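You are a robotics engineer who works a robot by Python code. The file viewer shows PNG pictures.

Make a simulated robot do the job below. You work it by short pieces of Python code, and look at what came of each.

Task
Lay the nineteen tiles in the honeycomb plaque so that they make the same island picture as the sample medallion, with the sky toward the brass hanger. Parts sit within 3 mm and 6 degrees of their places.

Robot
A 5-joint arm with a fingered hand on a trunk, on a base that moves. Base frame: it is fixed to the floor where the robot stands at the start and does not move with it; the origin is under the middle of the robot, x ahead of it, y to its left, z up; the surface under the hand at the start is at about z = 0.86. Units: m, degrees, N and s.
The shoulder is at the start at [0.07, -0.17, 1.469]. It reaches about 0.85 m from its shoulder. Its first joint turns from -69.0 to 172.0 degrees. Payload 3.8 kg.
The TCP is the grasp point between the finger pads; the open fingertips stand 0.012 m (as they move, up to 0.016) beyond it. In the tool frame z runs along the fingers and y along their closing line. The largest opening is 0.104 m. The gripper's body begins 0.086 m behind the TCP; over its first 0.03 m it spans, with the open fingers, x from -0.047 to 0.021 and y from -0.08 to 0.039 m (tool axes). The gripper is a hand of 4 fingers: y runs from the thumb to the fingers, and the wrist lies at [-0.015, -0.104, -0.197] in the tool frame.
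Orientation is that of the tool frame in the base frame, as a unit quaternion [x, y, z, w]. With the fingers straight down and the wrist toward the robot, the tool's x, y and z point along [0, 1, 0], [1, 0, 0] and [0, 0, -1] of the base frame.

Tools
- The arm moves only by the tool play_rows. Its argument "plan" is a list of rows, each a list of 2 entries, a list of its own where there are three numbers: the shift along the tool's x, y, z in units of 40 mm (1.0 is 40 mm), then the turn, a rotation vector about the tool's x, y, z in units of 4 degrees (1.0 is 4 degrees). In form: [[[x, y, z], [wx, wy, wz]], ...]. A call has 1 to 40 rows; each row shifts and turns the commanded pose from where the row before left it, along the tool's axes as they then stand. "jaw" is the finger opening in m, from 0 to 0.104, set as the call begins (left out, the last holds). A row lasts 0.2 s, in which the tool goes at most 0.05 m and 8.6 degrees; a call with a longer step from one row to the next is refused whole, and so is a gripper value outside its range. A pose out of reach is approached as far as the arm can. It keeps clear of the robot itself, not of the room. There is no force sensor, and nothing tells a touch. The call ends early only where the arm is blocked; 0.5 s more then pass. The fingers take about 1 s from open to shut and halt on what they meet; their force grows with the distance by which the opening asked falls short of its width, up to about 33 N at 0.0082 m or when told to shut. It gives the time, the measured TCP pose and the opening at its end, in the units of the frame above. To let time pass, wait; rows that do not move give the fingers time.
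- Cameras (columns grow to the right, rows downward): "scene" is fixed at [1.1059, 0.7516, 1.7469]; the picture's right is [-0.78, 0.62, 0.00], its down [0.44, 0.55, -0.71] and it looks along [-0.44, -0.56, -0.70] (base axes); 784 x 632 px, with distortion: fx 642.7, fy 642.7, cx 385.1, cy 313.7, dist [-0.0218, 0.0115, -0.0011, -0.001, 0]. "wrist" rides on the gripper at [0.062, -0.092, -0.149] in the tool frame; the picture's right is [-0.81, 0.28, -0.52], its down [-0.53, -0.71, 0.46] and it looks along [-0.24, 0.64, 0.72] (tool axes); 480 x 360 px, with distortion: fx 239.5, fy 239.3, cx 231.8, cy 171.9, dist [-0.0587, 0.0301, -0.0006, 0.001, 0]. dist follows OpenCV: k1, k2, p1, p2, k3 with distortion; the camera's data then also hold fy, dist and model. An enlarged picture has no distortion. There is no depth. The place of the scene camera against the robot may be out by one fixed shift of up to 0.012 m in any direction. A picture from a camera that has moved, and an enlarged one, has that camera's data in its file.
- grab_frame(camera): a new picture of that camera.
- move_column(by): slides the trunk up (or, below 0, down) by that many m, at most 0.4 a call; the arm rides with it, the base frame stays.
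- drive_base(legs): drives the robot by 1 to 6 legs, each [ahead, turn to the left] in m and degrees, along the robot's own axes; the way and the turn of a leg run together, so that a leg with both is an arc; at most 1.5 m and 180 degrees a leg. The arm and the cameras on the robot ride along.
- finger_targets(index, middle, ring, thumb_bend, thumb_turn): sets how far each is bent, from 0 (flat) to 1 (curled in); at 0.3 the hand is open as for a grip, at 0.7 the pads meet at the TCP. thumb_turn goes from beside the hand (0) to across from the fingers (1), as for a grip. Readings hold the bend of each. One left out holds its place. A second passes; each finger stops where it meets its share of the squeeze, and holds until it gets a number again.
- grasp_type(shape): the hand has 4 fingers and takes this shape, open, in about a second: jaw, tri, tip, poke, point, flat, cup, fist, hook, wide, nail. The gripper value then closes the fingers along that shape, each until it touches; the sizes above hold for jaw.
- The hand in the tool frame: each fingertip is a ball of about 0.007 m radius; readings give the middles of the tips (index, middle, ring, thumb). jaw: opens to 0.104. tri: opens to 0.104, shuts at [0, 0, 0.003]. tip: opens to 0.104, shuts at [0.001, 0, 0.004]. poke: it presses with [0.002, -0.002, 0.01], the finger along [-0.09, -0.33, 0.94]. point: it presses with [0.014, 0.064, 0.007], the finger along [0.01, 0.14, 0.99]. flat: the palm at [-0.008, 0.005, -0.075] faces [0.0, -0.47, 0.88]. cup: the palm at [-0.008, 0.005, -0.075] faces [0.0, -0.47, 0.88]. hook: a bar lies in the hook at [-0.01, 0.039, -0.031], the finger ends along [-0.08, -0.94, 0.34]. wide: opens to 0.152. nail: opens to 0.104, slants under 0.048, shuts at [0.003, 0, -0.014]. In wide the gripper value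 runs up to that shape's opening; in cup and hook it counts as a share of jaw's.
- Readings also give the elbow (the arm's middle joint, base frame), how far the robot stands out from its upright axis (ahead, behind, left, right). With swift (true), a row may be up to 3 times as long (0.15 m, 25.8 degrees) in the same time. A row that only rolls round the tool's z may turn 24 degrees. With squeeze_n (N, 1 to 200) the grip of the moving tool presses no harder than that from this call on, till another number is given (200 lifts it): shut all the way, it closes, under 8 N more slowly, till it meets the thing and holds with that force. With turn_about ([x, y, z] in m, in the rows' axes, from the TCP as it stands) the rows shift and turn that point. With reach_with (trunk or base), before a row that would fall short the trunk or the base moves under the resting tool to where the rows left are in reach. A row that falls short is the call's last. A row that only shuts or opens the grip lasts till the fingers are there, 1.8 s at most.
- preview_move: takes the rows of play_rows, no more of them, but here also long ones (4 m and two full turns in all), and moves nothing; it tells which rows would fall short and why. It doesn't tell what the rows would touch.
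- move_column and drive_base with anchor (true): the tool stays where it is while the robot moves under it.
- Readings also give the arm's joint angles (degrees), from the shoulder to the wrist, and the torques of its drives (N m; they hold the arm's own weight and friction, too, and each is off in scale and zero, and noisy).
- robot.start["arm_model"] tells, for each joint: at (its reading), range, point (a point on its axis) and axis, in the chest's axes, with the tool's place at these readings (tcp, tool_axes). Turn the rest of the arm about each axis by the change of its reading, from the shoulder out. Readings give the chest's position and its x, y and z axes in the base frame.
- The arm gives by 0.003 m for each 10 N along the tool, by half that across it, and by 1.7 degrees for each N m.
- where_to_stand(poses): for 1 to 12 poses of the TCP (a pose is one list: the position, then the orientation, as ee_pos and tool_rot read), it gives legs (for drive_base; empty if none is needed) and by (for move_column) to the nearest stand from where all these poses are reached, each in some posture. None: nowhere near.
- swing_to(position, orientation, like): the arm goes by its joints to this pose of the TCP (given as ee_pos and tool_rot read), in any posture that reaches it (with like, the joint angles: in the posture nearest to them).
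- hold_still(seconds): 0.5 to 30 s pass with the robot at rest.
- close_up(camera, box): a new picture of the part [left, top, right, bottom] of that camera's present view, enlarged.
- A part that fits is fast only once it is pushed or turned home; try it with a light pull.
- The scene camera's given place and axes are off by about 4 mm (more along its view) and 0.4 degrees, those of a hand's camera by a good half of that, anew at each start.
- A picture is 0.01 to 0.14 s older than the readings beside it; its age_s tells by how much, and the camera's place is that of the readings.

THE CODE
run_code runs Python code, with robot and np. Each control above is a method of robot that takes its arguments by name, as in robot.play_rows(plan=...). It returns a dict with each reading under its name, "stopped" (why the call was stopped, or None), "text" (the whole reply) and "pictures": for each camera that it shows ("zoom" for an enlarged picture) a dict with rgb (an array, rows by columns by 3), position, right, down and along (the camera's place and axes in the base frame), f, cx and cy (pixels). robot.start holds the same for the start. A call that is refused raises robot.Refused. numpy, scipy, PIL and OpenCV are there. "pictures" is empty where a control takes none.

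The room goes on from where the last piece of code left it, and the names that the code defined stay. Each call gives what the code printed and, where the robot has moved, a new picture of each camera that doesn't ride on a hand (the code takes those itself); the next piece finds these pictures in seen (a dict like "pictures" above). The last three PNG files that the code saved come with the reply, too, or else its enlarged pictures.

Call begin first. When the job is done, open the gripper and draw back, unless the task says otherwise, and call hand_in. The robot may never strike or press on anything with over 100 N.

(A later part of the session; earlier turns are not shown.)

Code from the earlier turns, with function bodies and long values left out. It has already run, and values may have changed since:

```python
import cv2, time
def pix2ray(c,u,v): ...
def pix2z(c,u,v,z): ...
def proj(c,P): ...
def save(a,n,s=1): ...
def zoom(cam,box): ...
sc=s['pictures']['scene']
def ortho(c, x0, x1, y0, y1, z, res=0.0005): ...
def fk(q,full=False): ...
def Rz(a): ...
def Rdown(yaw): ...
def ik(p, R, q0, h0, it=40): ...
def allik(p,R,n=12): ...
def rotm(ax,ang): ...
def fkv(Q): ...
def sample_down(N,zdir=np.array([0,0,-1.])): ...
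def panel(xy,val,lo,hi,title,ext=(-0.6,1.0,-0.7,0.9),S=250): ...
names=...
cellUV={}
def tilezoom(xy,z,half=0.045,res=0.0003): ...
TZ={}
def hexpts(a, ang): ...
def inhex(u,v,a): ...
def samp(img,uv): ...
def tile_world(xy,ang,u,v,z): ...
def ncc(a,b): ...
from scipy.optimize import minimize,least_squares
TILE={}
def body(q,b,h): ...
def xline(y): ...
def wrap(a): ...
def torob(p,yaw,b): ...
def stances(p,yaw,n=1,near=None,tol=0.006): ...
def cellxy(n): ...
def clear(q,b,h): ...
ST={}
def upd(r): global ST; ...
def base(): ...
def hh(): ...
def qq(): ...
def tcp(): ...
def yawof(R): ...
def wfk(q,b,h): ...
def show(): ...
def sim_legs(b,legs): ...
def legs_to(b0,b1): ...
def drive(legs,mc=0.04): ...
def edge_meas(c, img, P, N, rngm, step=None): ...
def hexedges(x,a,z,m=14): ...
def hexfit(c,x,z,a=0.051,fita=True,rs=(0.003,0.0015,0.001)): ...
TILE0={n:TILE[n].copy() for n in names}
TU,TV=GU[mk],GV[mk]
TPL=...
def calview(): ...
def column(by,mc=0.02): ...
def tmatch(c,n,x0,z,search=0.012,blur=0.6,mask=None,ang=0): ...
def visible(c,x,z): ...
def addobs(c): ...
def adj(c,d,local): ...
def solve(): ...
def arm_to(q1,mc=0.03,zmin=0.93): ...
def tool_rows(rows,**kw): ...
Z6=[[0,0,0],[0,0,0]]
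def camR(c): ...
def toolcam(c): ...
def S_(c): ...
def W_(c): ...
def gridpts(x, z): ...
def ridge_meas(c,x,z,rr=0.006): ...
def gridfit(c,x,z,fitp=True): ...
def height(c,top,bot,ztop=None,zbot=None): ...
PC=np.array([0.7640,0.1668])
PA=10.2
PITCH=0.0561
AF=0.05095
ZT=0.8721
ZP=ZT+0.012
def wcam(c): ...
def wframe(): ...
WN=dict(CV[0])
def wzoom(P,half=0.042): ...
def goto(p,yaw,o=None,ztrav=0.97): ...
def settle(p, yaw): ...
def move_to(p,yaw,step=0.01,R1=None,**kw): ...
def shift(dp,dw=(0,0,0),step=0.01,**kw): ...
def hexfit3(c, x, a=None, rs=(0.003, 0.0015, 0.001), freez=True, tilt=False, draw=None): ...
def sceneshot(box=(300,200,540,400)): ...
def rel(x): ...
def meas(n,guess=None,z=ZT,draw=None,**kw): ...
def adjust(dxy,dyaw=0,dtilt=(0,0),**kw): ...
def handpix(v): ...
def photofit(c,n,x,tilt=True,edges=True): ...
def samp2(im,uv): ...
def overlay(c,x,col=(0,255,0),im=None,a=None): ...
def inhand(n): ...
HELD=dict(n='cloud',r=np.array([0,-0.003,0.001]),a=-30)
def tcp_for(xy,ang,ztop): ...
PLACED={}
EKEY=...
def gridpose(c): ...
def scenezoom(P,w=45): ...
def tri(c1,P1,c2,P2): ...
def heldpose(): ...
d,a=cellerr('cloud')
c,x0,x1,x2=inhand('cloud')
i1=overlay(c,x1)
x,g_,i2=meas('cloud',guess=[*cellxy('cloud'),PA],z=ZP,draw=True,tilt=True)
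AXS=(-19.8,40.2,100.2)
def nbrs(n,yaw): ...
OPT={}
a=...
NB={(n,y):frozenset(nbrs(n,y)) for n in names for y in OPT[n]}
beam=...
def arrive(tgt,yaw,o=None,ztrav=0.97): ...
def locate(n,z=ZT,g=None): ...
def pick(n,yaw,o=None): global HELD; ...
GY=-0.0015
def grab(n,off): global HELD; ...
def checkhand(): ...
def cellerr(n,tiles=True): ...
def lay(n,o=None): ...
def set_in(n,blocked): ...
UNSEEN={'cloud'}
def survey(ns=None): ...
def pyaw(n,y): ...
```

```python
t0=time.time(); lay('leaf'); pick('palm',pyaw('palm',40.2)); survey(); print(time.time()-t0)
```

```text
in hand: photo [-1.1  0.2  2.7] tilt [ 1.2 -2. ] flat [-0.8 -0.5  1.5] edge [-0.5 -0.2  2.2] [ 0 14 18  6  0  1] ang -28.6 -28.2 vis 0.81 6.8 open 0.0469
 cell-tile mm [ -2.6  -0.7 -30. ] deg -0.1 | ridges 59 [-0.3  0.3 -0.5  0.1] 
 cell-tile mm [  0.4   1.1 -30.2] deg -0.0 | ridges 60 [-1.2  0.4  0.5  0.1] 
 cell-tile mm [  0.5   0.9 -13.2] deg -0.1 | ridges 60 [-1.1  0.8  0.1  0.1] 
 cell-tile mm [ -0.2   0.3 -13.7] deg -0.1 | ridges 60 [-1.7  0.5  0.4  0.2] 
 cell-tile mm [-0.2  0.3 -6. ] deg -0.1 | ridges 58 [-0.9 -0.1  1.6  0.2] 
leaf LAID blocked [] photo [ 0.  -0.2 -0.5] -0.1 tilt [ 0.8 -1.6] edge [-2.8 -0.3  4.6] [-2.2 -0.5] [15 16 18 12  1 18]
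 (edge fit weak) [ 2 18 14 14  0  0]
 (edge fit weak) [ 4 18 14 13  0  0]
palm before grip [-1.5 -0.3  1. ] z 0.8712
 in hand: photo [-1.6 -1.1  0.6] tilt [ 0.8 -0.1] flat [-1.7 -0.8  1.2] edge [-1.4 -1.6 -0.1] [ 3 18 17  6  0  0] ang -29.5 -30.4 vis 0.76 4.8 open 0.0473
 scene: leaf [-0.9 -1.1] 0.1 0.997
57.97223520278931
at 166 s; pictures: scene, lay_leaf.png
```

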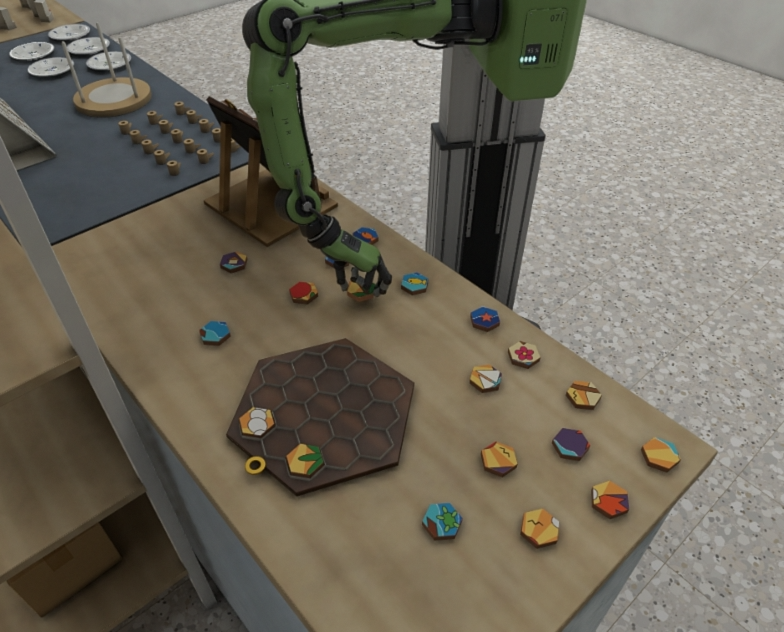

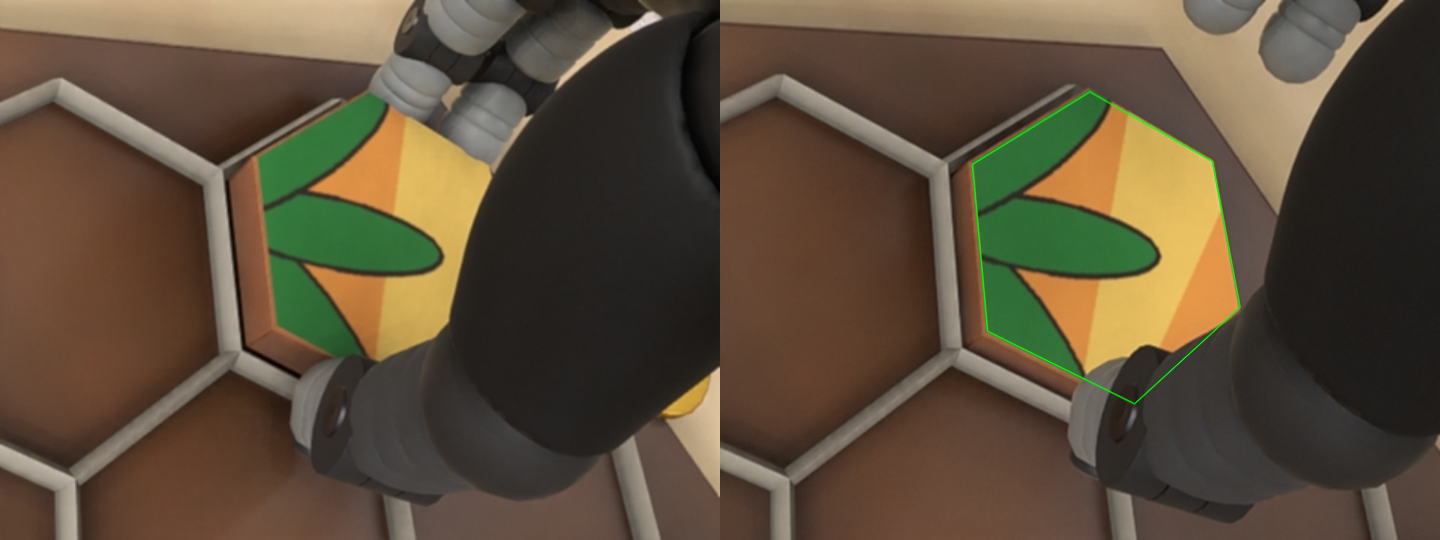

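```python
def survey(ns=None):
    for m in list(UNSEEN if ns is None else ns):
        c=scenezoom([*cellxy(m),ZP],40); x,s_=tmatch(c,m,[*cellxy(m),PA],ZP,0.0,blur=2)
        if s_<0.95: print(' scene:',m,'hidden or off',round(s_,2)); continue
        PLACED[m]=x[:3]+[0.0001,0.0006,0]; UNSEEN.discard(m)
        print(' scene:',m,((PLACED[m][:2]-cellxy(m))*1000).round(1),round(x[2]-PA,1),round(s_,3))
survey(['cloud','leaf'])
lay('palm'); pick('sun',pyaw('sun',40.2)); survey()
```

```text
scene: cloud [-0.1 -0.6] 0.5 0.989
 scene: leaf [-0.8 -1.2] 0.2 0.997
 in hand: photo [-2.8  0.2  2.9] tilt [0.5 0.4] flat [-2.5 -0.3  1.9] edge [-1.9 -1.5 -0.3] [ 1 18 17  7  0  0] ang -29.9 -30.4 vis 0.78 8.5 open 0.0468
 cell-tile mm [ -1.2   0.2 -30.3] deg 0.5 | ridges 61 [-2.   0.1  1.1  0.1] 
 cell-tile mm [ -2.1  -0.3 -12.9] deg 0.5 | ridges 59 [-1.   0.4  0.3  0.1] 
 cell-tile mm [ -0.5   0.9 -11. ] deg -0.1 | ridges 63 [-1.2 -0.   0.2  0.1] 
 cell-tile mm [  0.4  -0.  -10.9] deg -0.0 | ridges 62 [-2.2 -0.3 -0.1  0.1] 
 cell-tile mm [-0.1 -0.7 -4.9] deg 0.0 | ridges 61 [-1.8  0.4  0.2  0.1] 
palm LAID blocked [] photo [ 1.5  0.5 -4.4] -0.6 tilt [3.8 0.7] edge [-1.4  0.3  0. ] [-0.7  2.2] [ 8 15 11 11  0 10]
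 (edge fit weak) [ 5 16 18  8  0  2]
 (edge fit weak) [ 4 15 18  8  0  0]
sun before grip [-0.5 -1.4  1.2] z 0.8717
 in hand: photo [-5.7  7.5 20.1] tilt [0.8 6.4] flat [-8.1 12.8 27.3] edge [-4.5  4.7 16.9] [ 1  1 17  3  0  1] ang -30.4 -31.2 vis 0.88 6.3 open 0.0451
Traceback (most recent call last):
  File "code40", line 9, in <module>
    lay('palm'); pick('sun',pyaw('sun',40.2)); survey()
                 ~~~~^^^^^^^^^^^^^^^^^^^^^^^^
  File "code38", line 17, in pick
    arrive(np.r_[TILE[n][:2],0.905],TILE[n][2]+off,o); grab(n,off)
                                                       ~~~~^^^^^^^
  File "code38", line 34, in grab
    HELD=dict(n=n,r=np.array([0,-0.003,r0[2]]),a=-off,z0=r0[2]); return checkhand()
                                                                        ~~~~~~~~~^^
  File "code38", line 38, in checkhand
    assert abs(r[2]-HELD['z0'])<0.005 and np.abs(x1[4:]).max()<7,('odd hold',r,x1)
           ^^^^^^^^^^^^^^^^^^^^^^^^^^^^^^^^^^^^^^^^^^^^^^^^^^^^^
AssertionError: ('odd hold', array([-0.0081,  0.0128,  0.0273]), array([ 0.6354, -0.0967, 12.486 ,  0.8755,  0.7899,  6.3832]))
at 197 s; pictures: scene, lay_palm.png
```

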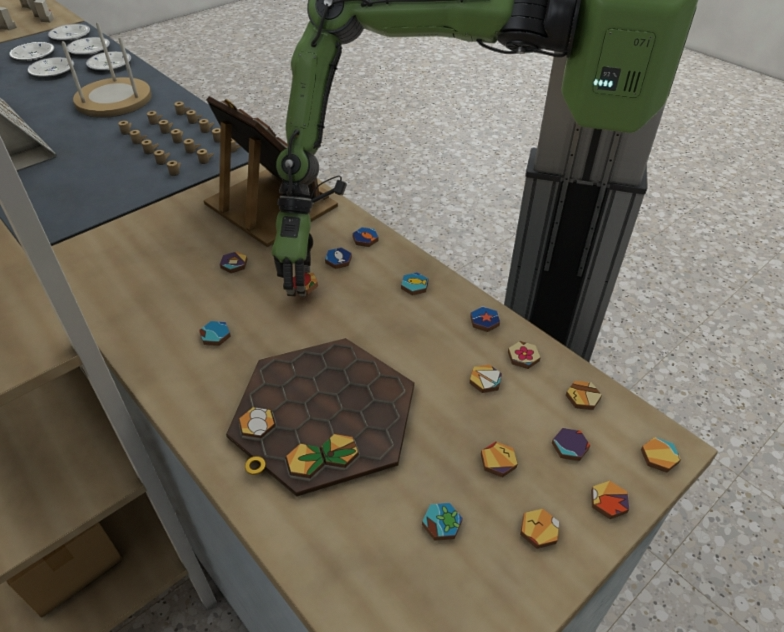

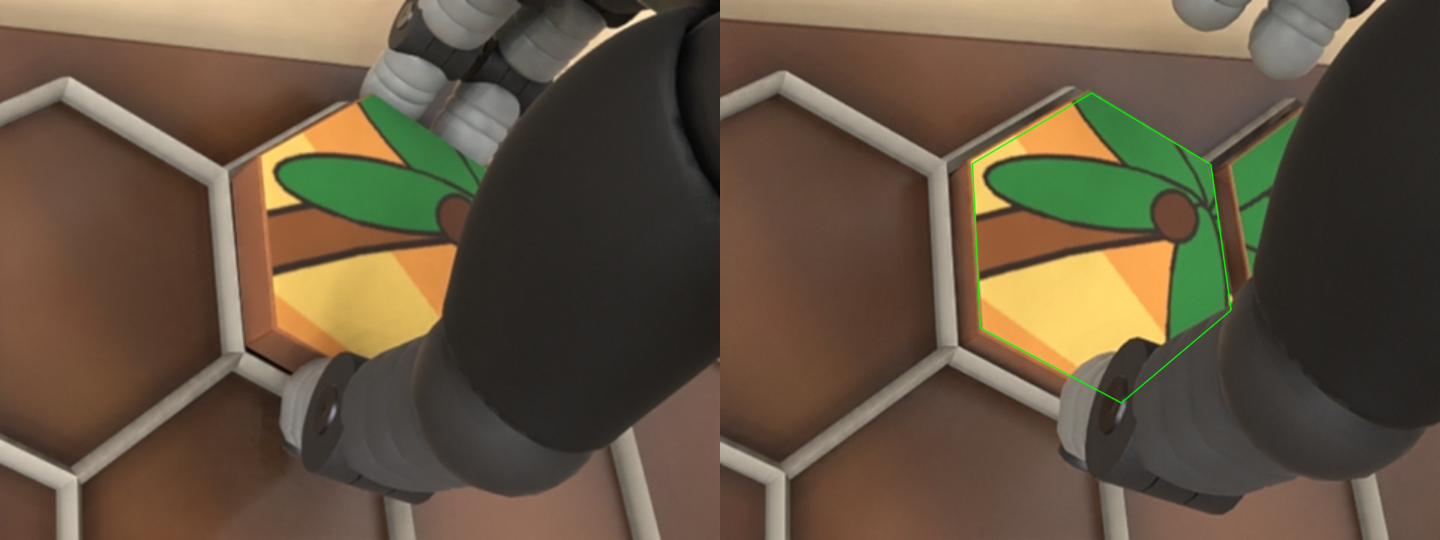

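```python
p,R=tcp(); P=p+R@HELD['r']; c=wzoom(P,0.045); save(overlay(c,[P[0],P[1],yawof(R)-30,P[2]]),'a.png',1.3); print(ST['fingertips'])
save(scenezoom(P)['rgb'],'b.png'); survey()
```

```text
[[0.0095, 0.0268, 0.0038], [-0.009, 0.0268, 0.0035], [-0.0252, -0.0072, -0.0594], [-0.0001, -0.0351, 0.0031]]
 scene: palm [-1.1 -1. ] 0.1 0.997
at 197 s; pictures: a.png, b.png
```

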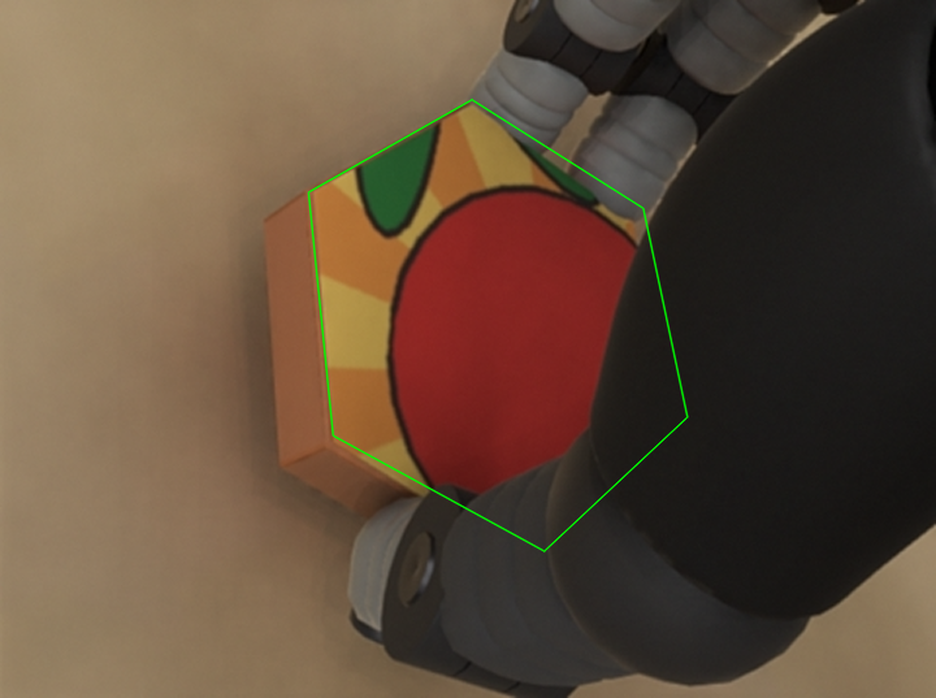

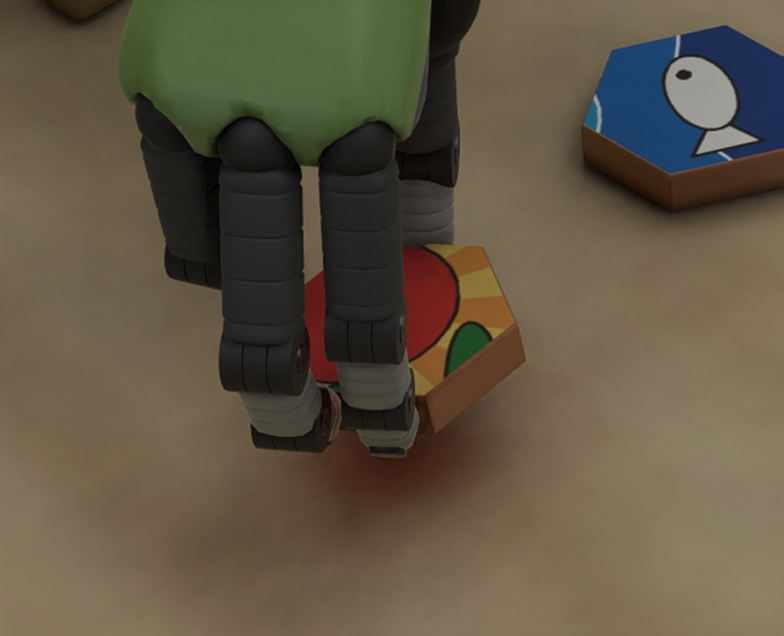

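```python
def photofit(c,n,x,tilt=True,zsig=0.004,freez=True):
    x=np.r_[np.array(x,float),np.zeros(6-len(x))]; zp=x[3]
    def pts_(x,u=TU,v=TV):
        P=tile_world(x[:2],x[2],u,v,x[3]); P[:,2]+=(P[:,:2]-x[:2])@np.radians(x[4:6]); return P
    ppm=np.linalg.norm(np.diff(proj(c,[[x[0],x[1],x[3]],np.array([x[0],x[1],x[3]])+0.001*c['right']]),axis=0))
    T=TPL[n]; hgt,wid=c['rgb'].shape[:2]; raw=c['rgb'].astype(np.float32)
    hm=handpix(cv2.GaussianBlur(raw,(0,0),1).reshape(-1,3)).reshape(hgt,wid).astype(np.uint8)
    hm=cv2.morphologyEx(hm,cv2.MORPH_OPEN,np.ones((int(2.5*ppm),)*2,np.uint8)); hm=cv2.dilate(hm,np.ones((int(3*ppm),)*2,np.uint8))
    hm[:2]=1;hm[-2:]=1;hm[:,:2]=1;hm[:,-2:]=1
    def vis(x):
        uv=proj(c,pts_(x)); return hm[np.clip(uv[:,1].astype(int),0,hgt-1),np.clip(uv[:,0].astype(int),0,wid-1)]==0
    def resid(im,x,k):
        v=samp2(im,proj(c,pts_(x,TU[k],TV[k]))); m=v.mean(1)
        A=np.c_[v,np.ones(len(v)),m*TU[k]*30,m*TV[k]*30]
        return (T[k]-A@np.linalg.solve(A.T@A+1e-3*np.eye(6),A.T@T[k])).ravel()
    im=cv2.GaussianBlur(raw,(0,0),0.8*ppm); sub=np.arange(len(TU))%3==0; best=[]
    for a in np.arange(-6,6.1,1.5):
        for b in np.arange(-6,6.1,1.5):
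            y=x+[a/1000,b/1000,0,0,0,0]; k=vis(y)&sub
            if k.sum()>300: best.append((np.abs(resid(im,y,k)).mean()/np.abs(T[k]-T[k].mean(0)).mean(),a,b))
    _,a,b=min(best); x=x+[a/1000,b/1000,0,0,0,0]
    for blur,fz,ft in ((0.8,0,0),(0.4,freez,0),(0.4,freez,tilt)):
        im=cv2.GaussianBlur(raw,(0,0),blur*ppm); sc_=np.array([.001,.001,1,.001*fz,ft,ft]); k=vis(x)
        f=lambda u:np.r_[resid(im,x+u*sc_,k),u*1.0,np.full(100,(x[3]+u[3]*sc_[3]-zp)/zsig*4)]
        o=least_squares(f,np.zeros(6),loss='cauchy',f_scale=8,max_nfev=15,jac=lambda u:np.stack([(f(u+e*0.05)-f(u-e*0.05))/0.1 for e in np.eye(6)],1)); x=x+o.x*sc_
    return x,k.mean(),np.sqrt(np.mean(o.fun**2))
t0=time.time(); checkhand(); print(time.time()-t0,HELD['r'],HELD['a']); save(HELD['im'],'a.png')
```

```text
in hand: photo [-4.5  4.9 16. ] tilt [-0.5  6. ] flat [-4.7  5.7 15.9] edge [-4.2  4.3 15.7] [ 2  1 18  2  0  1] ang -30.4 -31.5 vis 0.86 6.8 open 0.0451
Traceback (most recent call last):
  File "code42", line 28, in <module>
    t0=time.time(); checkhand(); print(time.time()-t0,HELD['r'],HELD['a']); save(HELD['im'],'a.png')
                    ~~~~~~~~~^^
  File "code38", line 38, in checkhand
    assert abs(r[2]-HELD['z0'])<0.005 and np.abs(x1[4:]).max()<7,('odd hold',r,x1)
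           ^^^^^^^^^^^^^^^^^^^^^^^^^^^^^^^^^^^^^^^^^^^^^^^^^^^^^
AssertionError: ('odd hold', array([-0.0047,  0.0057,  0.0159]), array([ 0.6327, -0.0975, 12.1412,  0.8797, -0.4565,  6.0169]))
at 197 s; pictures: 312_zoom.png
```

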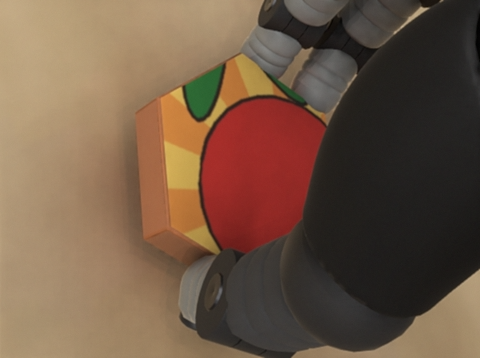

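```python
def rect(c,x):
    x=np.r_[x,np.zeros(6-len(x))]; gg=np.arange(-0.036,0.036,0.0002); U,V=np.meshgrid(gg,-gg)
    P=tile_world(x[:2],x[2],U.ravel(),V.ravel(),x[3]); P[:,2]+=(P[:,:2]-x[:2])@np.radians(x[4:6])
    uv=proj(c,P).reshape(*U.shape,2).astype(np.float32); im=cv2.remap(c['rgb'],uv[...,0],uv[...,1],cv2.INTER_CUBIC)
    cv2.polylines(im,[np.round((hexpts(AF,90)/0.0002+180)*16).astype(np.int32)],True,(0,255,0),1,cv2.LINE_AA,4); return im
p,R=tcp(); P=p+R@HELD['r']; c=wzoom(P,0.045); g0=[P[0],P[1],yawof(R)-30,P[2]]
xa,_,ea=photofit(c,'sun',g0,tilt=False,freez=False); xb,_,eb=photofit(c,'sun',g0,tilt=True,freez=False); xc,_,ec=photofit(c,'sun',g0)
for x,e in((xa,ea),(xb,eb),(xc,ec)): print(rel(x)*1000,x[4:],e)
cs=scenezoom(P); xs,_,es=photofit(cs,'sun',g0,freez=False); print(rel(xs)*1000,xs[4:],es,tri(cs,xs[[0,1,3]],c,xb[[0,1,3]]),P)
save(np.vstack([np.hstack([rect(TZ['sun'],[*TILE0['sun'],0.868]),rect(c,xa),rect(c,xb)]),np.hstack([rect(c,xc),rect(cs,xs),rect(cs,xa)])]),'a.png')
```

```text
[-0.3632 -3.6421  1.1604] [0. 0.] 7.313722288293968
[ 0.066  -4.3665  1.1612] [-4.8258  3.9093] 5.751610441588776
[-3.2464  2.3818 11.9735] [-1.4343  5.4162] 6.060593010065195
[-1.59   -6.2287  1.1487] [-4.3083  2.8822] 4.200331164358947 (array([ 0.6227, -0.1008,  0.8956]), np.float64(0.001554506160026092)) [ 0.6238 -0.0994  0.8945]
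at 197 s; pictures: a.png
```

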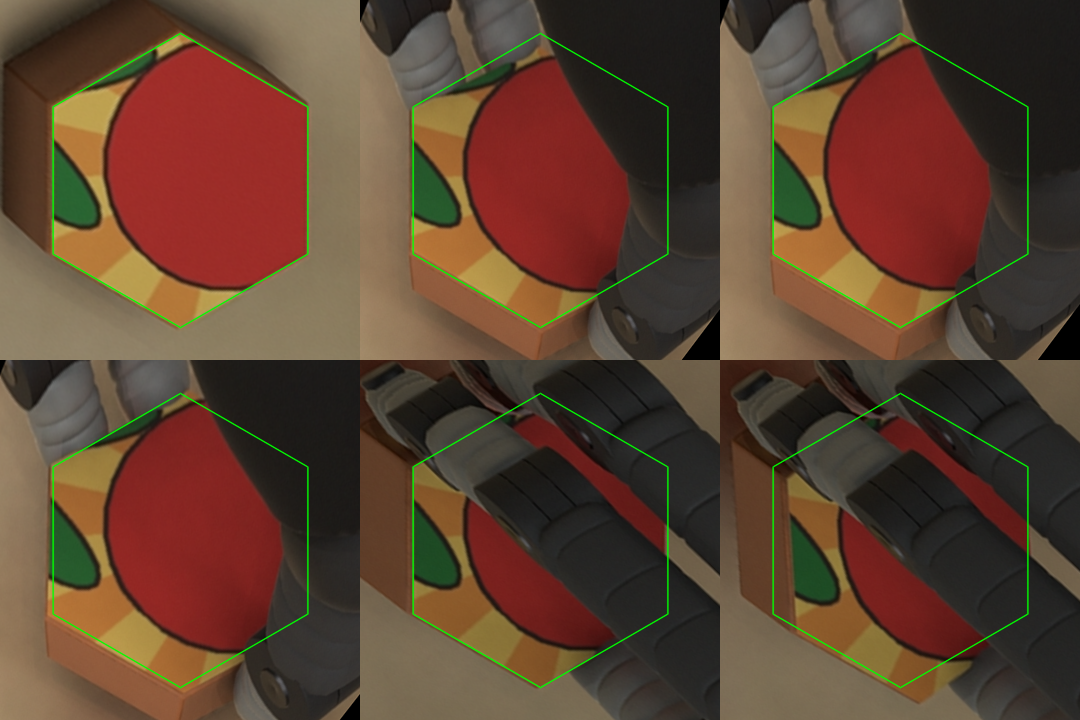

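```python
def tileR(x):
    nz=np.array([-np.radians(x[4]),-np.radians(x[5]),1]); nz/=np.linalg.norm(nz); return nz
def checkhand(usescene=True):
    n=HELD['n']; assert 0.042<ST['opening']<0.053,('opening',ST['opening'])
    p,R=tcp(); P=p+R@HELD['r']; ang=yawof(R)+HELD['a']; c=wzoom(P,0.045)
    nz=R@HELD.get('nz',np.array([0,0,-1.])); tl=-np.degrees(nz[:2]/nz[2])
    x,fr,e=photofit(c,n,[P[0],P[1],ang,P[2],*tl],freez=False); txt=''
    if usescene:
        cs=scenezoom(P)
        try:
            xs,fs,es=photofit(cs,n,x,freez=False,tilt=False); X,gap=tri(cs,xs[[0,1,3]],c,x[[0,1,3]])
            txt='scene vis %.2f e %.1f gap %.1f dz %.1f'%(fs,es,gap*1000,(X[2]-x[3])*1000)
            if fs>0.25 and es<9 and gap<0.0025 and abs(X[2]-x[3])<0.004:
                z=(X[2]+x[3])/2; Q=c['position']+(x[[0,1,3]]-c['position'])*(z-c['position'][2])/(x[3]-c['position'][2])
                x,fr,e=photofit(c,n,[Q[0],Q[1],x[2],z,x[4],x[5]],freez=False)
        except ValueError: txt='scene hidden'
    HELD['r']=rel(x); HELD['a']=wrap(x[2]-yawof(R)); HELD['nz']=R.T@tileR(x); HELD['im']=overlay(c,x)
    print(' in hand',(HELD['r']*1000).round(1),'ang',round(HELD['a'],1),'tilt(tool)',np.degrees(HELD['nz'][:2]).round(1),'vis %.2f e %.1f'%(fr,e),'open',ST['opening'],txt)
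    assert e<13 and np.degrees(np.abs(HELD['nz'][:2]).max())<9,'odd hold'
def level():
    nz=tcp()[1]@HELD['nz']; w=np.degrees(np.cross(nz,[0,0,1]))[:2]
    return w if np.linalg.norm(w)>2.2 else np.zeros(2)
def set_in(n,blocked):
    d,a=cellerr(n); w=level()
    if np.linalg.norm(d[:2])>0.0015 or w.any(): adjust(d[:2],a,w); d,a=cellerr(n)
    column(d[2]+(0.015 if blocked else 0.013))
    for k in range(4):
        d,a=cellerr(n)
        if np.linalg.norm(d[:2])<0.0008 and abs(a)<1: break
        if k<3: adjust(d[:2],a)
    assert np.linalg.norm(d[:2])<0.0016,d
    R=tcp()[1]; low=min((R@(np.array(t)-HELD['r']))[2] for t in ([0.009,0.03,0.0113],[-0.009,0.03,0.0113],[0,-0.033,0.0110]))
    top=(-low+0.0003) if blocked else (-low-0.0050)
    column(d[2]+top); d,a=cellerr(n)
    if -d[2]-top>0.0009: column(d[2]+top); d,a=cellerr(n)
    assert np.linalg.norm(d[:2])<0.002,d
    i1=wzoom(heldpose()[0],0.05)['rgb']
    tool_rows([Z6],jaw=0.060); column(0.032)
    c=wzoom([*cellxy(n),ZP],0.05); x1,fr,e=photofit(c,n,[*cellxy(n),PA,ZP],freez=False)
    print(n,'LAID blocked',blocked,'off',((x1[:2]-cellxy(n))*1000).round(1),round(x1[2]-PA,1),'tilt',x1[4:].round(1),'e',round(e,1))
    PLACED[n]=np.r_[cellxy(n),PA]; UNSEEN.add(n)
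    save(np.hstack([cv2.resize(i1,(720,540)),cv2.resize(overlay(c,x1),(720,540))]),'lay_%s.png'%n)
checkhand(); lay('sun')
```

```text
in hand [ 0.2 -4.7  0.7] ang -30.0 tilt(tool) [-6.1  1.3] vis 0.81 e 6.3 open 0.0451 scene vis 0.41 e 4.4 gap 1.5 dz 0.9
 in hand [-0.6 -4.7  0.9] ang -29.3 tilt(tool) [-7.2  0.6] vis 0.82 e 6.1 open 0.0457 scene vis 0.41 e 4.3 gap 0.7 dz -0.3
 cell-tile mm [ -1.5   1.4 -30.7] deg -0.5 | ridges 70 [-0.4 -0.8  0.9  0. ] 
Traceback (most recent call last):
  File "code44", line 44, in <module>
    checkhand(); lay('sun')
                 ~~~^^^^^^^
  File "code38", line 58, in lay
    arrive(tgt,yaw,o); checkhand(); set_in(n,blocked)
                                    ~~~~~~^^^^^^^^^^^
  File "code44", line 26, in set_in
    if np.linalg.norm(d[:2])>0.0015 or w.any(): adjust(d[:2],a,w); d,a=cellerr(n)
                                                ~~~~~~^^^^^^^^^^^
  File "code32", line 5, in adjust
    q1,h1,e=ik(Rz(-b[2])@(p1-[b[0],b[1],0]),Rz(-b[2])@R1,q0,h0); assert e<1e-4,('ik',e,q1)
                                                                        ^^^^^^
AssertionError: ('ik', np.float64(0.007839210648784402), array([-66.    , 107.3544,   0.    ,  69.7197,   0.    ,  -4.3127, 130.9407]))
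at 208 s; pictures: scene, 316_zoom.png, 322_zoom.png, 323_zoom.png
```

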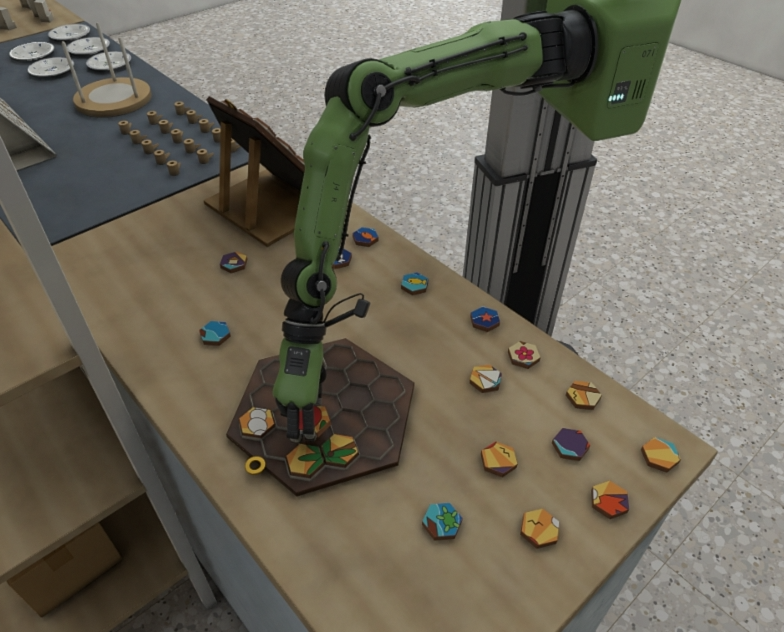

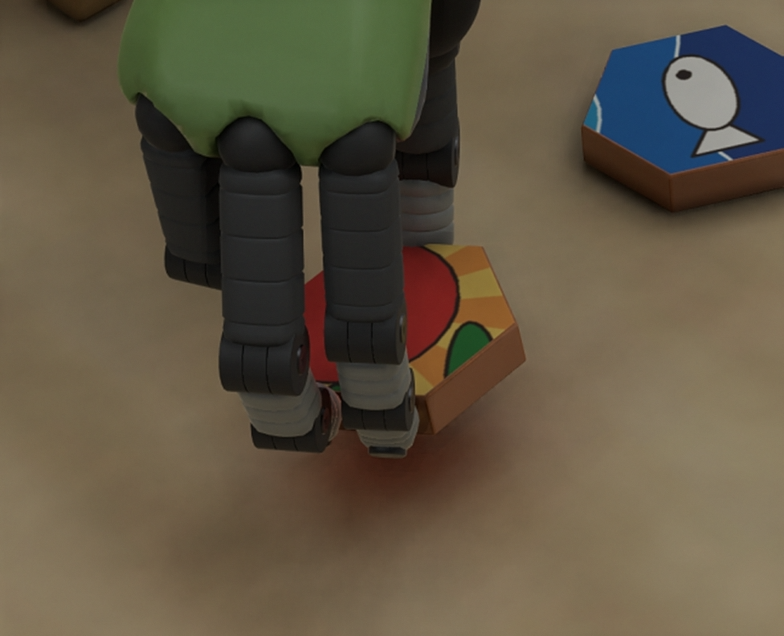

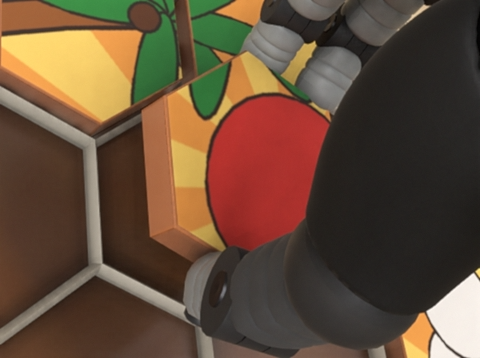

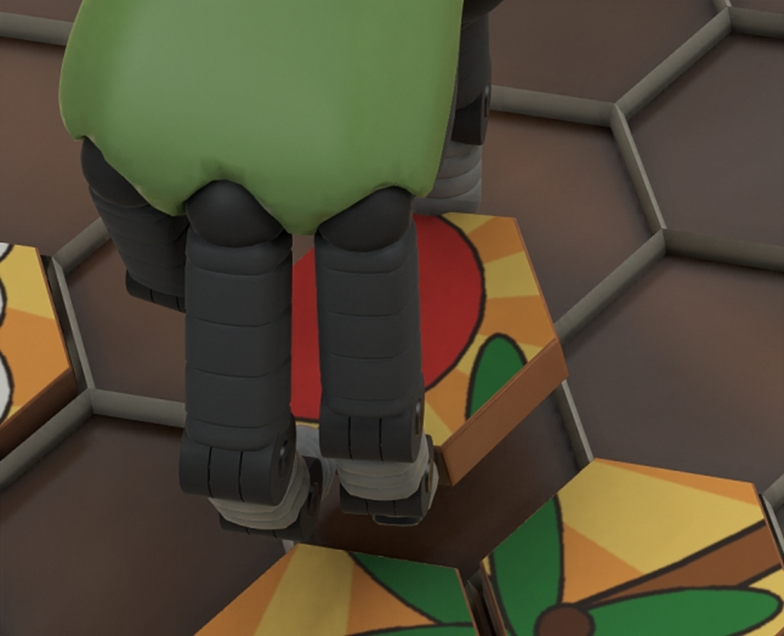

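```python
def putdown(xy,ang,o=None):
    n=HELD['n']; tgt,yaw=tcp_for(xy,ang,ZT+0.025); arrive(tgt,yaw,o)
    tl=np.linalg.norm(HELD['nz'][:2])*0.027
    P,a=heldpose(); column(ZT+0.004+tl-P[2],mc=0.008); P,a=heldpose(); column(ZT+0.0008+tl*0.7-P[2],mc=0.008); P,a=heldpose()
    tool_rows([Z6],jaw=0.067); column(0.905-tcp()[0][2],mc=0.008); TILE[n]=np.r_[P[:2],a]
    x,c=locate(n); TILE[n]=x[:3]; print(n,'put down',x[:4]); return HELD['a']
def locate(n,z=ZT,g=None,verbose=False):
    g=TILE[n] if g is None else g
    c=wzoom([g[0],g[1],z],0.05); x,fr,e=photofit(c,n,[g[0],g[1],g[2],z],tilt=False)
    assert e<14 and fr>0.5 and abs(x[3]-z)<0.006,('tile not found',x,fr,e)
    x2,g_=hexfit3(c,x[:4],rs=(0.001,0.0008))
    we=0 if np.linalg.norm(x2[[0,1,3]]-x[[0,1,3]])>0.004 else {0:0,1:0,2:0,3:1,4:3,5:5,6:5}[int((g_>=8).sum())]
    zz=(x[3]*1.0+x2[3]*we+ZT*1.5)/(2.5+we)
    if verbose: print('  z-ZT photo %.1f edge %.1f'%((x[3]-ZT)*1e3,(x2[3]-ZT)*1e3),g_,'tcp z',tcp()[0][2])
    if we>=3: x=x2
    Q=c['position']+(x[[0,1,3]]-c['position'])*(zz-c['position'][2])/(x[3]-c['position'][2])
    return np.array([Q[0],Q[1],x[2],Q[2],0,0]),c
def grab(n,off,gz=0.0008):
    global HELD
    for k in range(3):
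        x,c=locate(n,verbose=(k==0)); p,R=tcp(); d=x[:2]-(p+R@[0,GY,0])[:2]; a=wrap(x[2]+off-yawof(R)); TILE[n]=x[:3]
        if np.linalg.norm(d)<0.001 and abs(a)<1: break
        if k<2: adjust(d,a)
    assert np.linalg.norm(d)<0.0025,d
    column(-(rel(x)[2]-0.005),mc=0.008); x,c=locate(n,verbose=True)
    for k in range(3):
        e=rel(x)[2]-gz
        if abs(e)<0.0005: break
        column(-e,mc=0.008); x,c=locate(n,verbose=True)
    r0=rel(x); print(n,'before grip',(r0*1000).round(1),'z',tcp()[0][2])
    tool_rows([Z6],jaw=0.0,squeeze_n=8); upd(robot.hold_still(seconds=0.5))
    column(0.025,mc=0.008)
    HELD=dict(n=n,r=np.array([0,-0.003,r0[2]]),a=-off,z0=r0[2]); return checkhand()
a=putdown([0.60,0.0],12); grab('sun',30); save(HELD['im'],'a.png')
```

```text
sun put down [ 0.6    -0.0006 12.0335  0.8708]
  z-ZT photo -3.4 edge -1.2 [15 15 17 11  0 17] tcp z 0.9028
  z-ZT photo -2.1 edge -0.2 [ 6 17 18 10  0  1] tcp z 0.8772
  z-ZT photo -2.3 edge -0.2 [ 6 15 18 11  0  0] tcp z 0.8716
  z-ZT photo -1.9 edge -0.1 [ 5 16 18 10  0  0] tcp z 0.8716
  z-ZT photo -1.5 edge -0.2 [ 6 16 18 11  0  0] tcp z 0.8729
sun before grip [-0.4 -0.6  1.3] z 0.8729
 in hand [-0.5 -3.3  0.9] ang -30.1 tilt(tool) [-2.  -0.2] vis 0.79 e 5.0 open 0.046 scene vis 0.31 e 4.0 gap 0.3 dz 0.8
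at 228 s; pictures: scene, a.png
```

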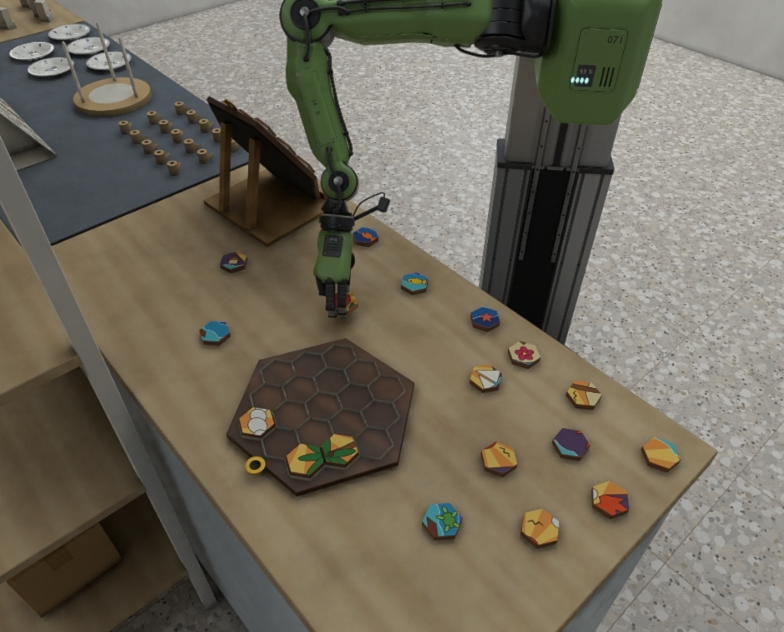

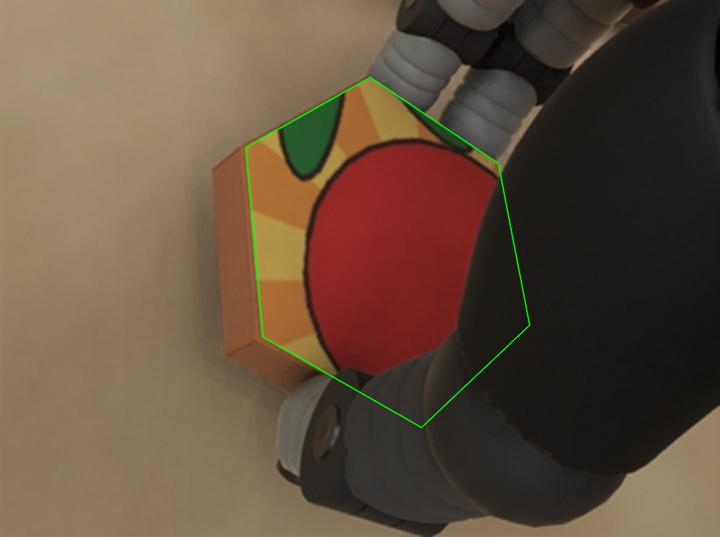

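```python
for n in names:
    x=TILE0[n]; p=pix2z(S_(sc),*proj(sc,[x[0],x[1],0.868]),ZT); c=S_(TZ[n]); x,a,e=hexfit(c,[p[0],p[1],x[2]-0.8],ZT,rs=(0.0012,0.001))
    TPL[n]=samp2(cv2.GaussianBlur(c['rgb'].astype(np.float32),(0,0),1.5),proj(c,tile_world(x[:2],x[2],TU,TV,ZT)))
checkhand(); lay('sun')
```

```text
in hand [-0.4 -3.4  0.7] ang -30.1 tilt(tool) [-1.9 -0.3] vis 0.81 e 6.1 open 0.046 scene vis 0.31 e 4.2 gap 0.2 dz 0.4
 in hand [-0.2 -3.4  0.7] ang -30.2 tilt(tool) [ 0.1 -0.4] vis 0.82 e 6.4 open 0.0457 scene vis 0.40 e 6.2 gap 0.6 dz -0.0
 cell-tile mm [ -2.    0.6 -29.4] deg -0.0 | ridges 70 [-0.6  0.5 -0.3  0. ] 
 cell-tile mm [  0.5  -0.  -27.8] deg -0.1 | ridges 72 [-1.1  0.6  1.1 -0. ] 
 cell-tile mm [  0.5  -0.4 -15.6] deg -0.0 | ridges 68 [ 0.2  0.7 -0.3  0. ] 
 cell-tile mm [ -0.1  -0.8 -12.7] deg 0.1 | ridges 65 [-0.7  0.9 -0.5 -0. ] 
 cell-tile mm [ -0.1  -1.  -12.4] deg 0.1 | ridges 63 [-0.8  1.1 -0.4  0. ] 
sun LAID blocked ['leaf'] off [1.6 1.1] 0.6 tilt [0.6 0.7] e 5.9
at 242 s; pictures: scene, lay_sun.png
```

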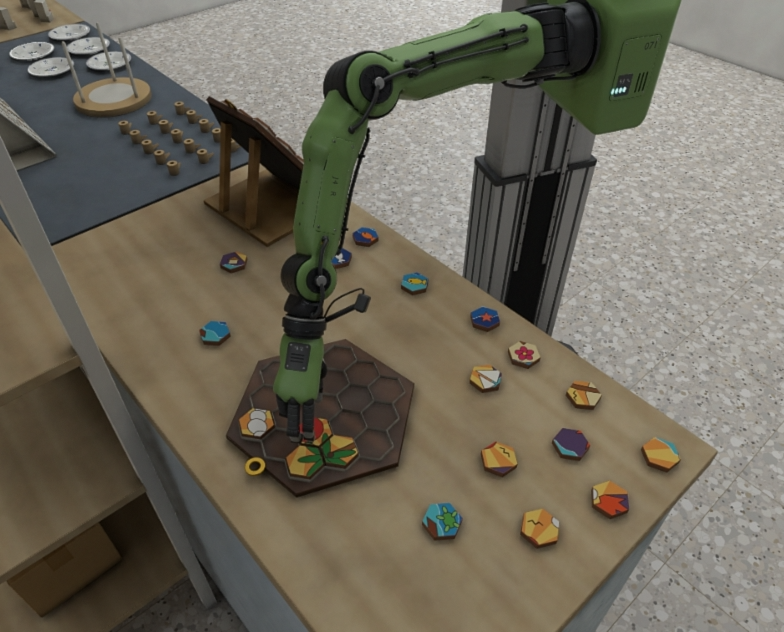

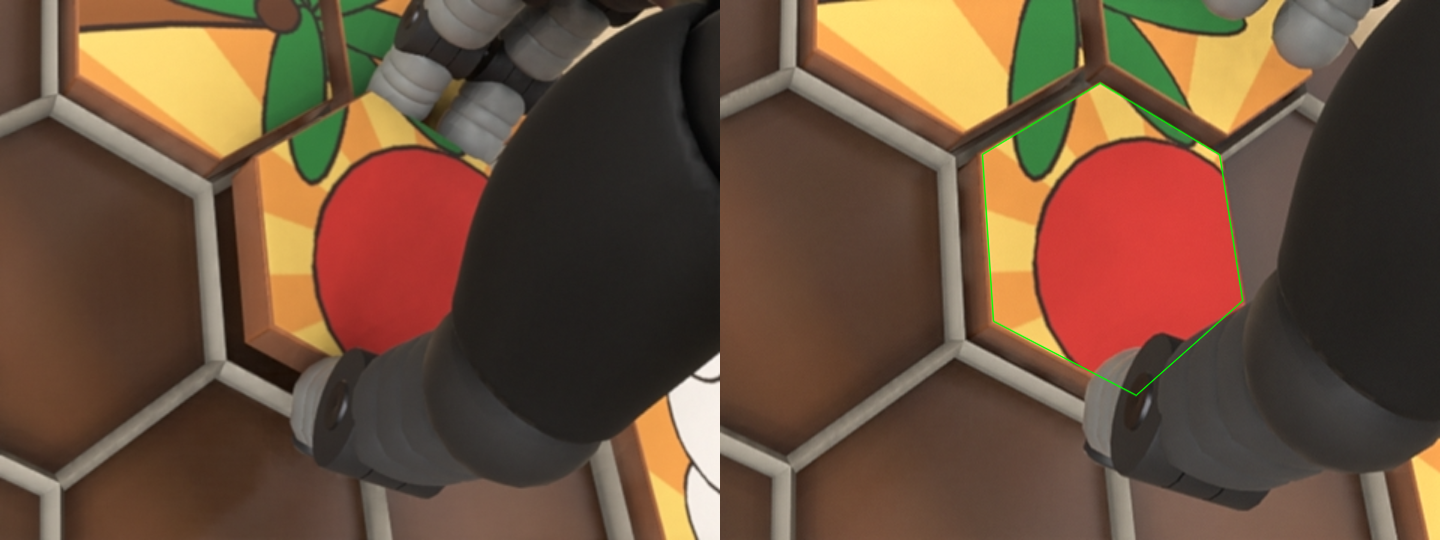

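```python
ZP=0.8855
def plaque_update(verbose=True):
    global PC,PA
    c=S_(zoom('scene',[210,320,430,510])); x=np.array([*PC,PA,PITCH]); z=0.876
    free=np.array([not any(a in PLACED for a in k) for k in EKEY])
    for it in range(3):
        Q,ok,wid,N=ridge_meas(c,x,z,0.007); ok=ok&free
        if ok.sum()<25: print(' plaque: too few ridges'); return c
        o=least_squares(lambda u:np.sum((gridpts(x+[u[0]/1000,u[1]/1000,u[2],0],z)[0]-Q)*N,1)[ok]*1000,np.zeros(3),loss='cauchy',f_scale=0.3); x+=[o.x[0]/1000,o.x[1]/1000,o.x[2],0]
    new=x[:2]+[0.0001,0.0006]; print(' plaque shift',((new-PC)*1000).round(1),round(x[2]-PA,2),'n',ok.sum(),'total',((new-[0.7640,0.1668])*1000).round(1))
    PC=new; PA=x[2]; return c
def survey(ns=None):
    c=plaque_update(); out=[]
    for m in PLACED:
        x,s_=tmatch(c,m,[*cellxy(m),PA],ZP,0.0,blur=0.7)
        if s_<0.93: out.append('%s hidden(%.2f)'%(m,s_)); continue
        PLACED[m]=x[:3]+[0.0001,0.0006,0]; out.append('%s %s %.1f'%(m,((PLACED[m][:2]-cellxy(m))*1000).round(1),x[2]-PA))
    print(' scene:','; '.join(out))
def cellerr(n,tiles=True):
    w=wframe(); g=gridpose(w); est=[];wt=[];txt=''
    c0=np.r_[cellxy(n),ZP]
    if g is not None and g[2]>=14:
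        x,z,k=g; est.append(np.r_[tile_world(x[:2],x[2],[cellUV[n][0]*PITCH],[cellUV[n][1]*PITCH],z+0.0095)[0]-c0,x[2]-PA]); wt.append(min(k,80)/20); txt+='ridges %d %s '%(k,(est[-1]*[1e3,1e3,1e3,1]).round(1))
    if tiles and sum(wt)<2.4:
        P,_=heldpose(); hp=proj(w,P)
        cand=[m for m in PLACED if visible(w,PLACED[m],ZP) and np.linalg.norm(proj(w,[*PLACED[m][:2],ZP])-hp)>62]
        for m in sorted(cand,key=lambda m:np.linalg.norm(PLACED[m][:2]-(P[:2]+w['position'][:2])/2))[:3]:
            x,fr,ee=photofit(wzoom([*PLACED[m][:2],ZP]),m,[*PLACED[m],ZP],tilt=False,freez=False)
            e=np.r_[x[:2]-PLACED[m][:2],0,0]
            if ee<12 and np.abs(e[:3]).max()<0.005: est.append(e); wt.append(1); txt+='%s %s '%(m,(e[:2]*1e3).round(1))
    est.append(np.zeros(4)); wt.append(0.5)
    e=np.average(est,0,wt); P,a=heldpose(); d=c0+e[:3]-P
    print(' cell-tile mm',(d*1000).round(1),'deg',round(wrap(PA+e[3]-a),1),'|',txt)
    return d,wrap(PA+e[3]-a)
def set_in(n,blocked):
    d,a=cellerr(n); w=level()
    if w.any():
        for f_ in (1,0.6,0):
            try: adjust(d[:2],a,w*f_); break
            except AssertionError: pass
        d,a=cellerr(n)
    elif np.linalg.norm(d[:2])>0.0015: adjust(d[:2],a); d,a=cellerr(n)
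    column(d[2]+(0.016 if blocked else 0.012))
    for k in range(4):
        d,a=cellerr(n)
        if np.linalg.norm(d[:2])<0.0008 and abs(a)<1: break
        if k<3: adjust(d[:2],a)
    assert np.linalg.norm(d[:2])<0.0016,d
    R=tcp()[1]; low=min((R@(np.array(t)-HELD['r']))[2] for t in ([0.009,0.03,0.0113],[-0.009,0.03,0.0113],[0,-0.033,0.0110]))
    top=(-low+0.0015) if blocked else (-low-0.0052)
    column(d[2]+top); d,a=cellerr(n)
    if abs(-d[2]-top)>0.001: column(d[2]+top); d,a=cellerr(n)
    assert np.linalg.norm(d[:2])<0.002,d
    i1=wzoom(heldpose()[0],0.05)['rgb']
    tool_rows([Z6],jaw=0.057); column(0.032)
    c=wzoom([*cellxy(n),ZP],0.05); x1,fr,e=photofit(c,n,[*cellxy(n),PA,ZP],freez=False)
    print(n,'LAID blocked',blocked,'off',((x1[:2]-cellxy(n))*1000).round(1),round(x1[2]-PA,1),'tilt',x1[4:].round(1),'e',round(e,1))
    PLACED[n]=np.r_[cellxy(n),PA]
    save(np.hstack([cv2.resize(i1,(720,540)),cv2.resize(overlay(c,x1),(720,540))]),'lay_%s.png'%n)
    assert np.abs(x1[4:]).max()<3.5 and e<12,'check seating'
pick('hull',pyaw('hull',40.2)); survey()
```

```text
z-ZT photo 0.8 edge 0.3 [18 15 17 15  9 17] tcp z 0.9065
  z-ZT photo -0.4 edge -0.5 [18 14 17 14  0  2] tcp z 0.8768
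  z-ZT photo -0.3 edge -0.7 [18 15 17 14  0  0] tcp z 0.8717
  z-ZT photo -0.3 edge -0.7 [18 14 17 15  0  1] tcp z 0.8719
  z-ZT photo 0.1 edge -0.2 [18 14 17 13  0  0] tcp z 0.873
hull before grip [ 0.9 -2.2  1. ] z 0.873
 in hand [ 0.9 -3.7  0.9] ang -30.9 tilt(tool) [1.8 0.6] vis 0.80 e 4.8 open 0.0458 scene vis 0.51 e 4.4 gap 0.5 dz 0.1
 plaque shift [1.3 1.3] 0.07 n 141 total [1.3 1.3]
 scene: cloud [0.4 0.2] 0.5; leaf [0.3 0.2] 0.5; palm [-0.5 -0.4] -0.1; sun [ 0.4 -0.2] 0.3
at 258 s; pictures: scene, 397_zoom.png, 398_zoom.png, 399_zoom.png
```

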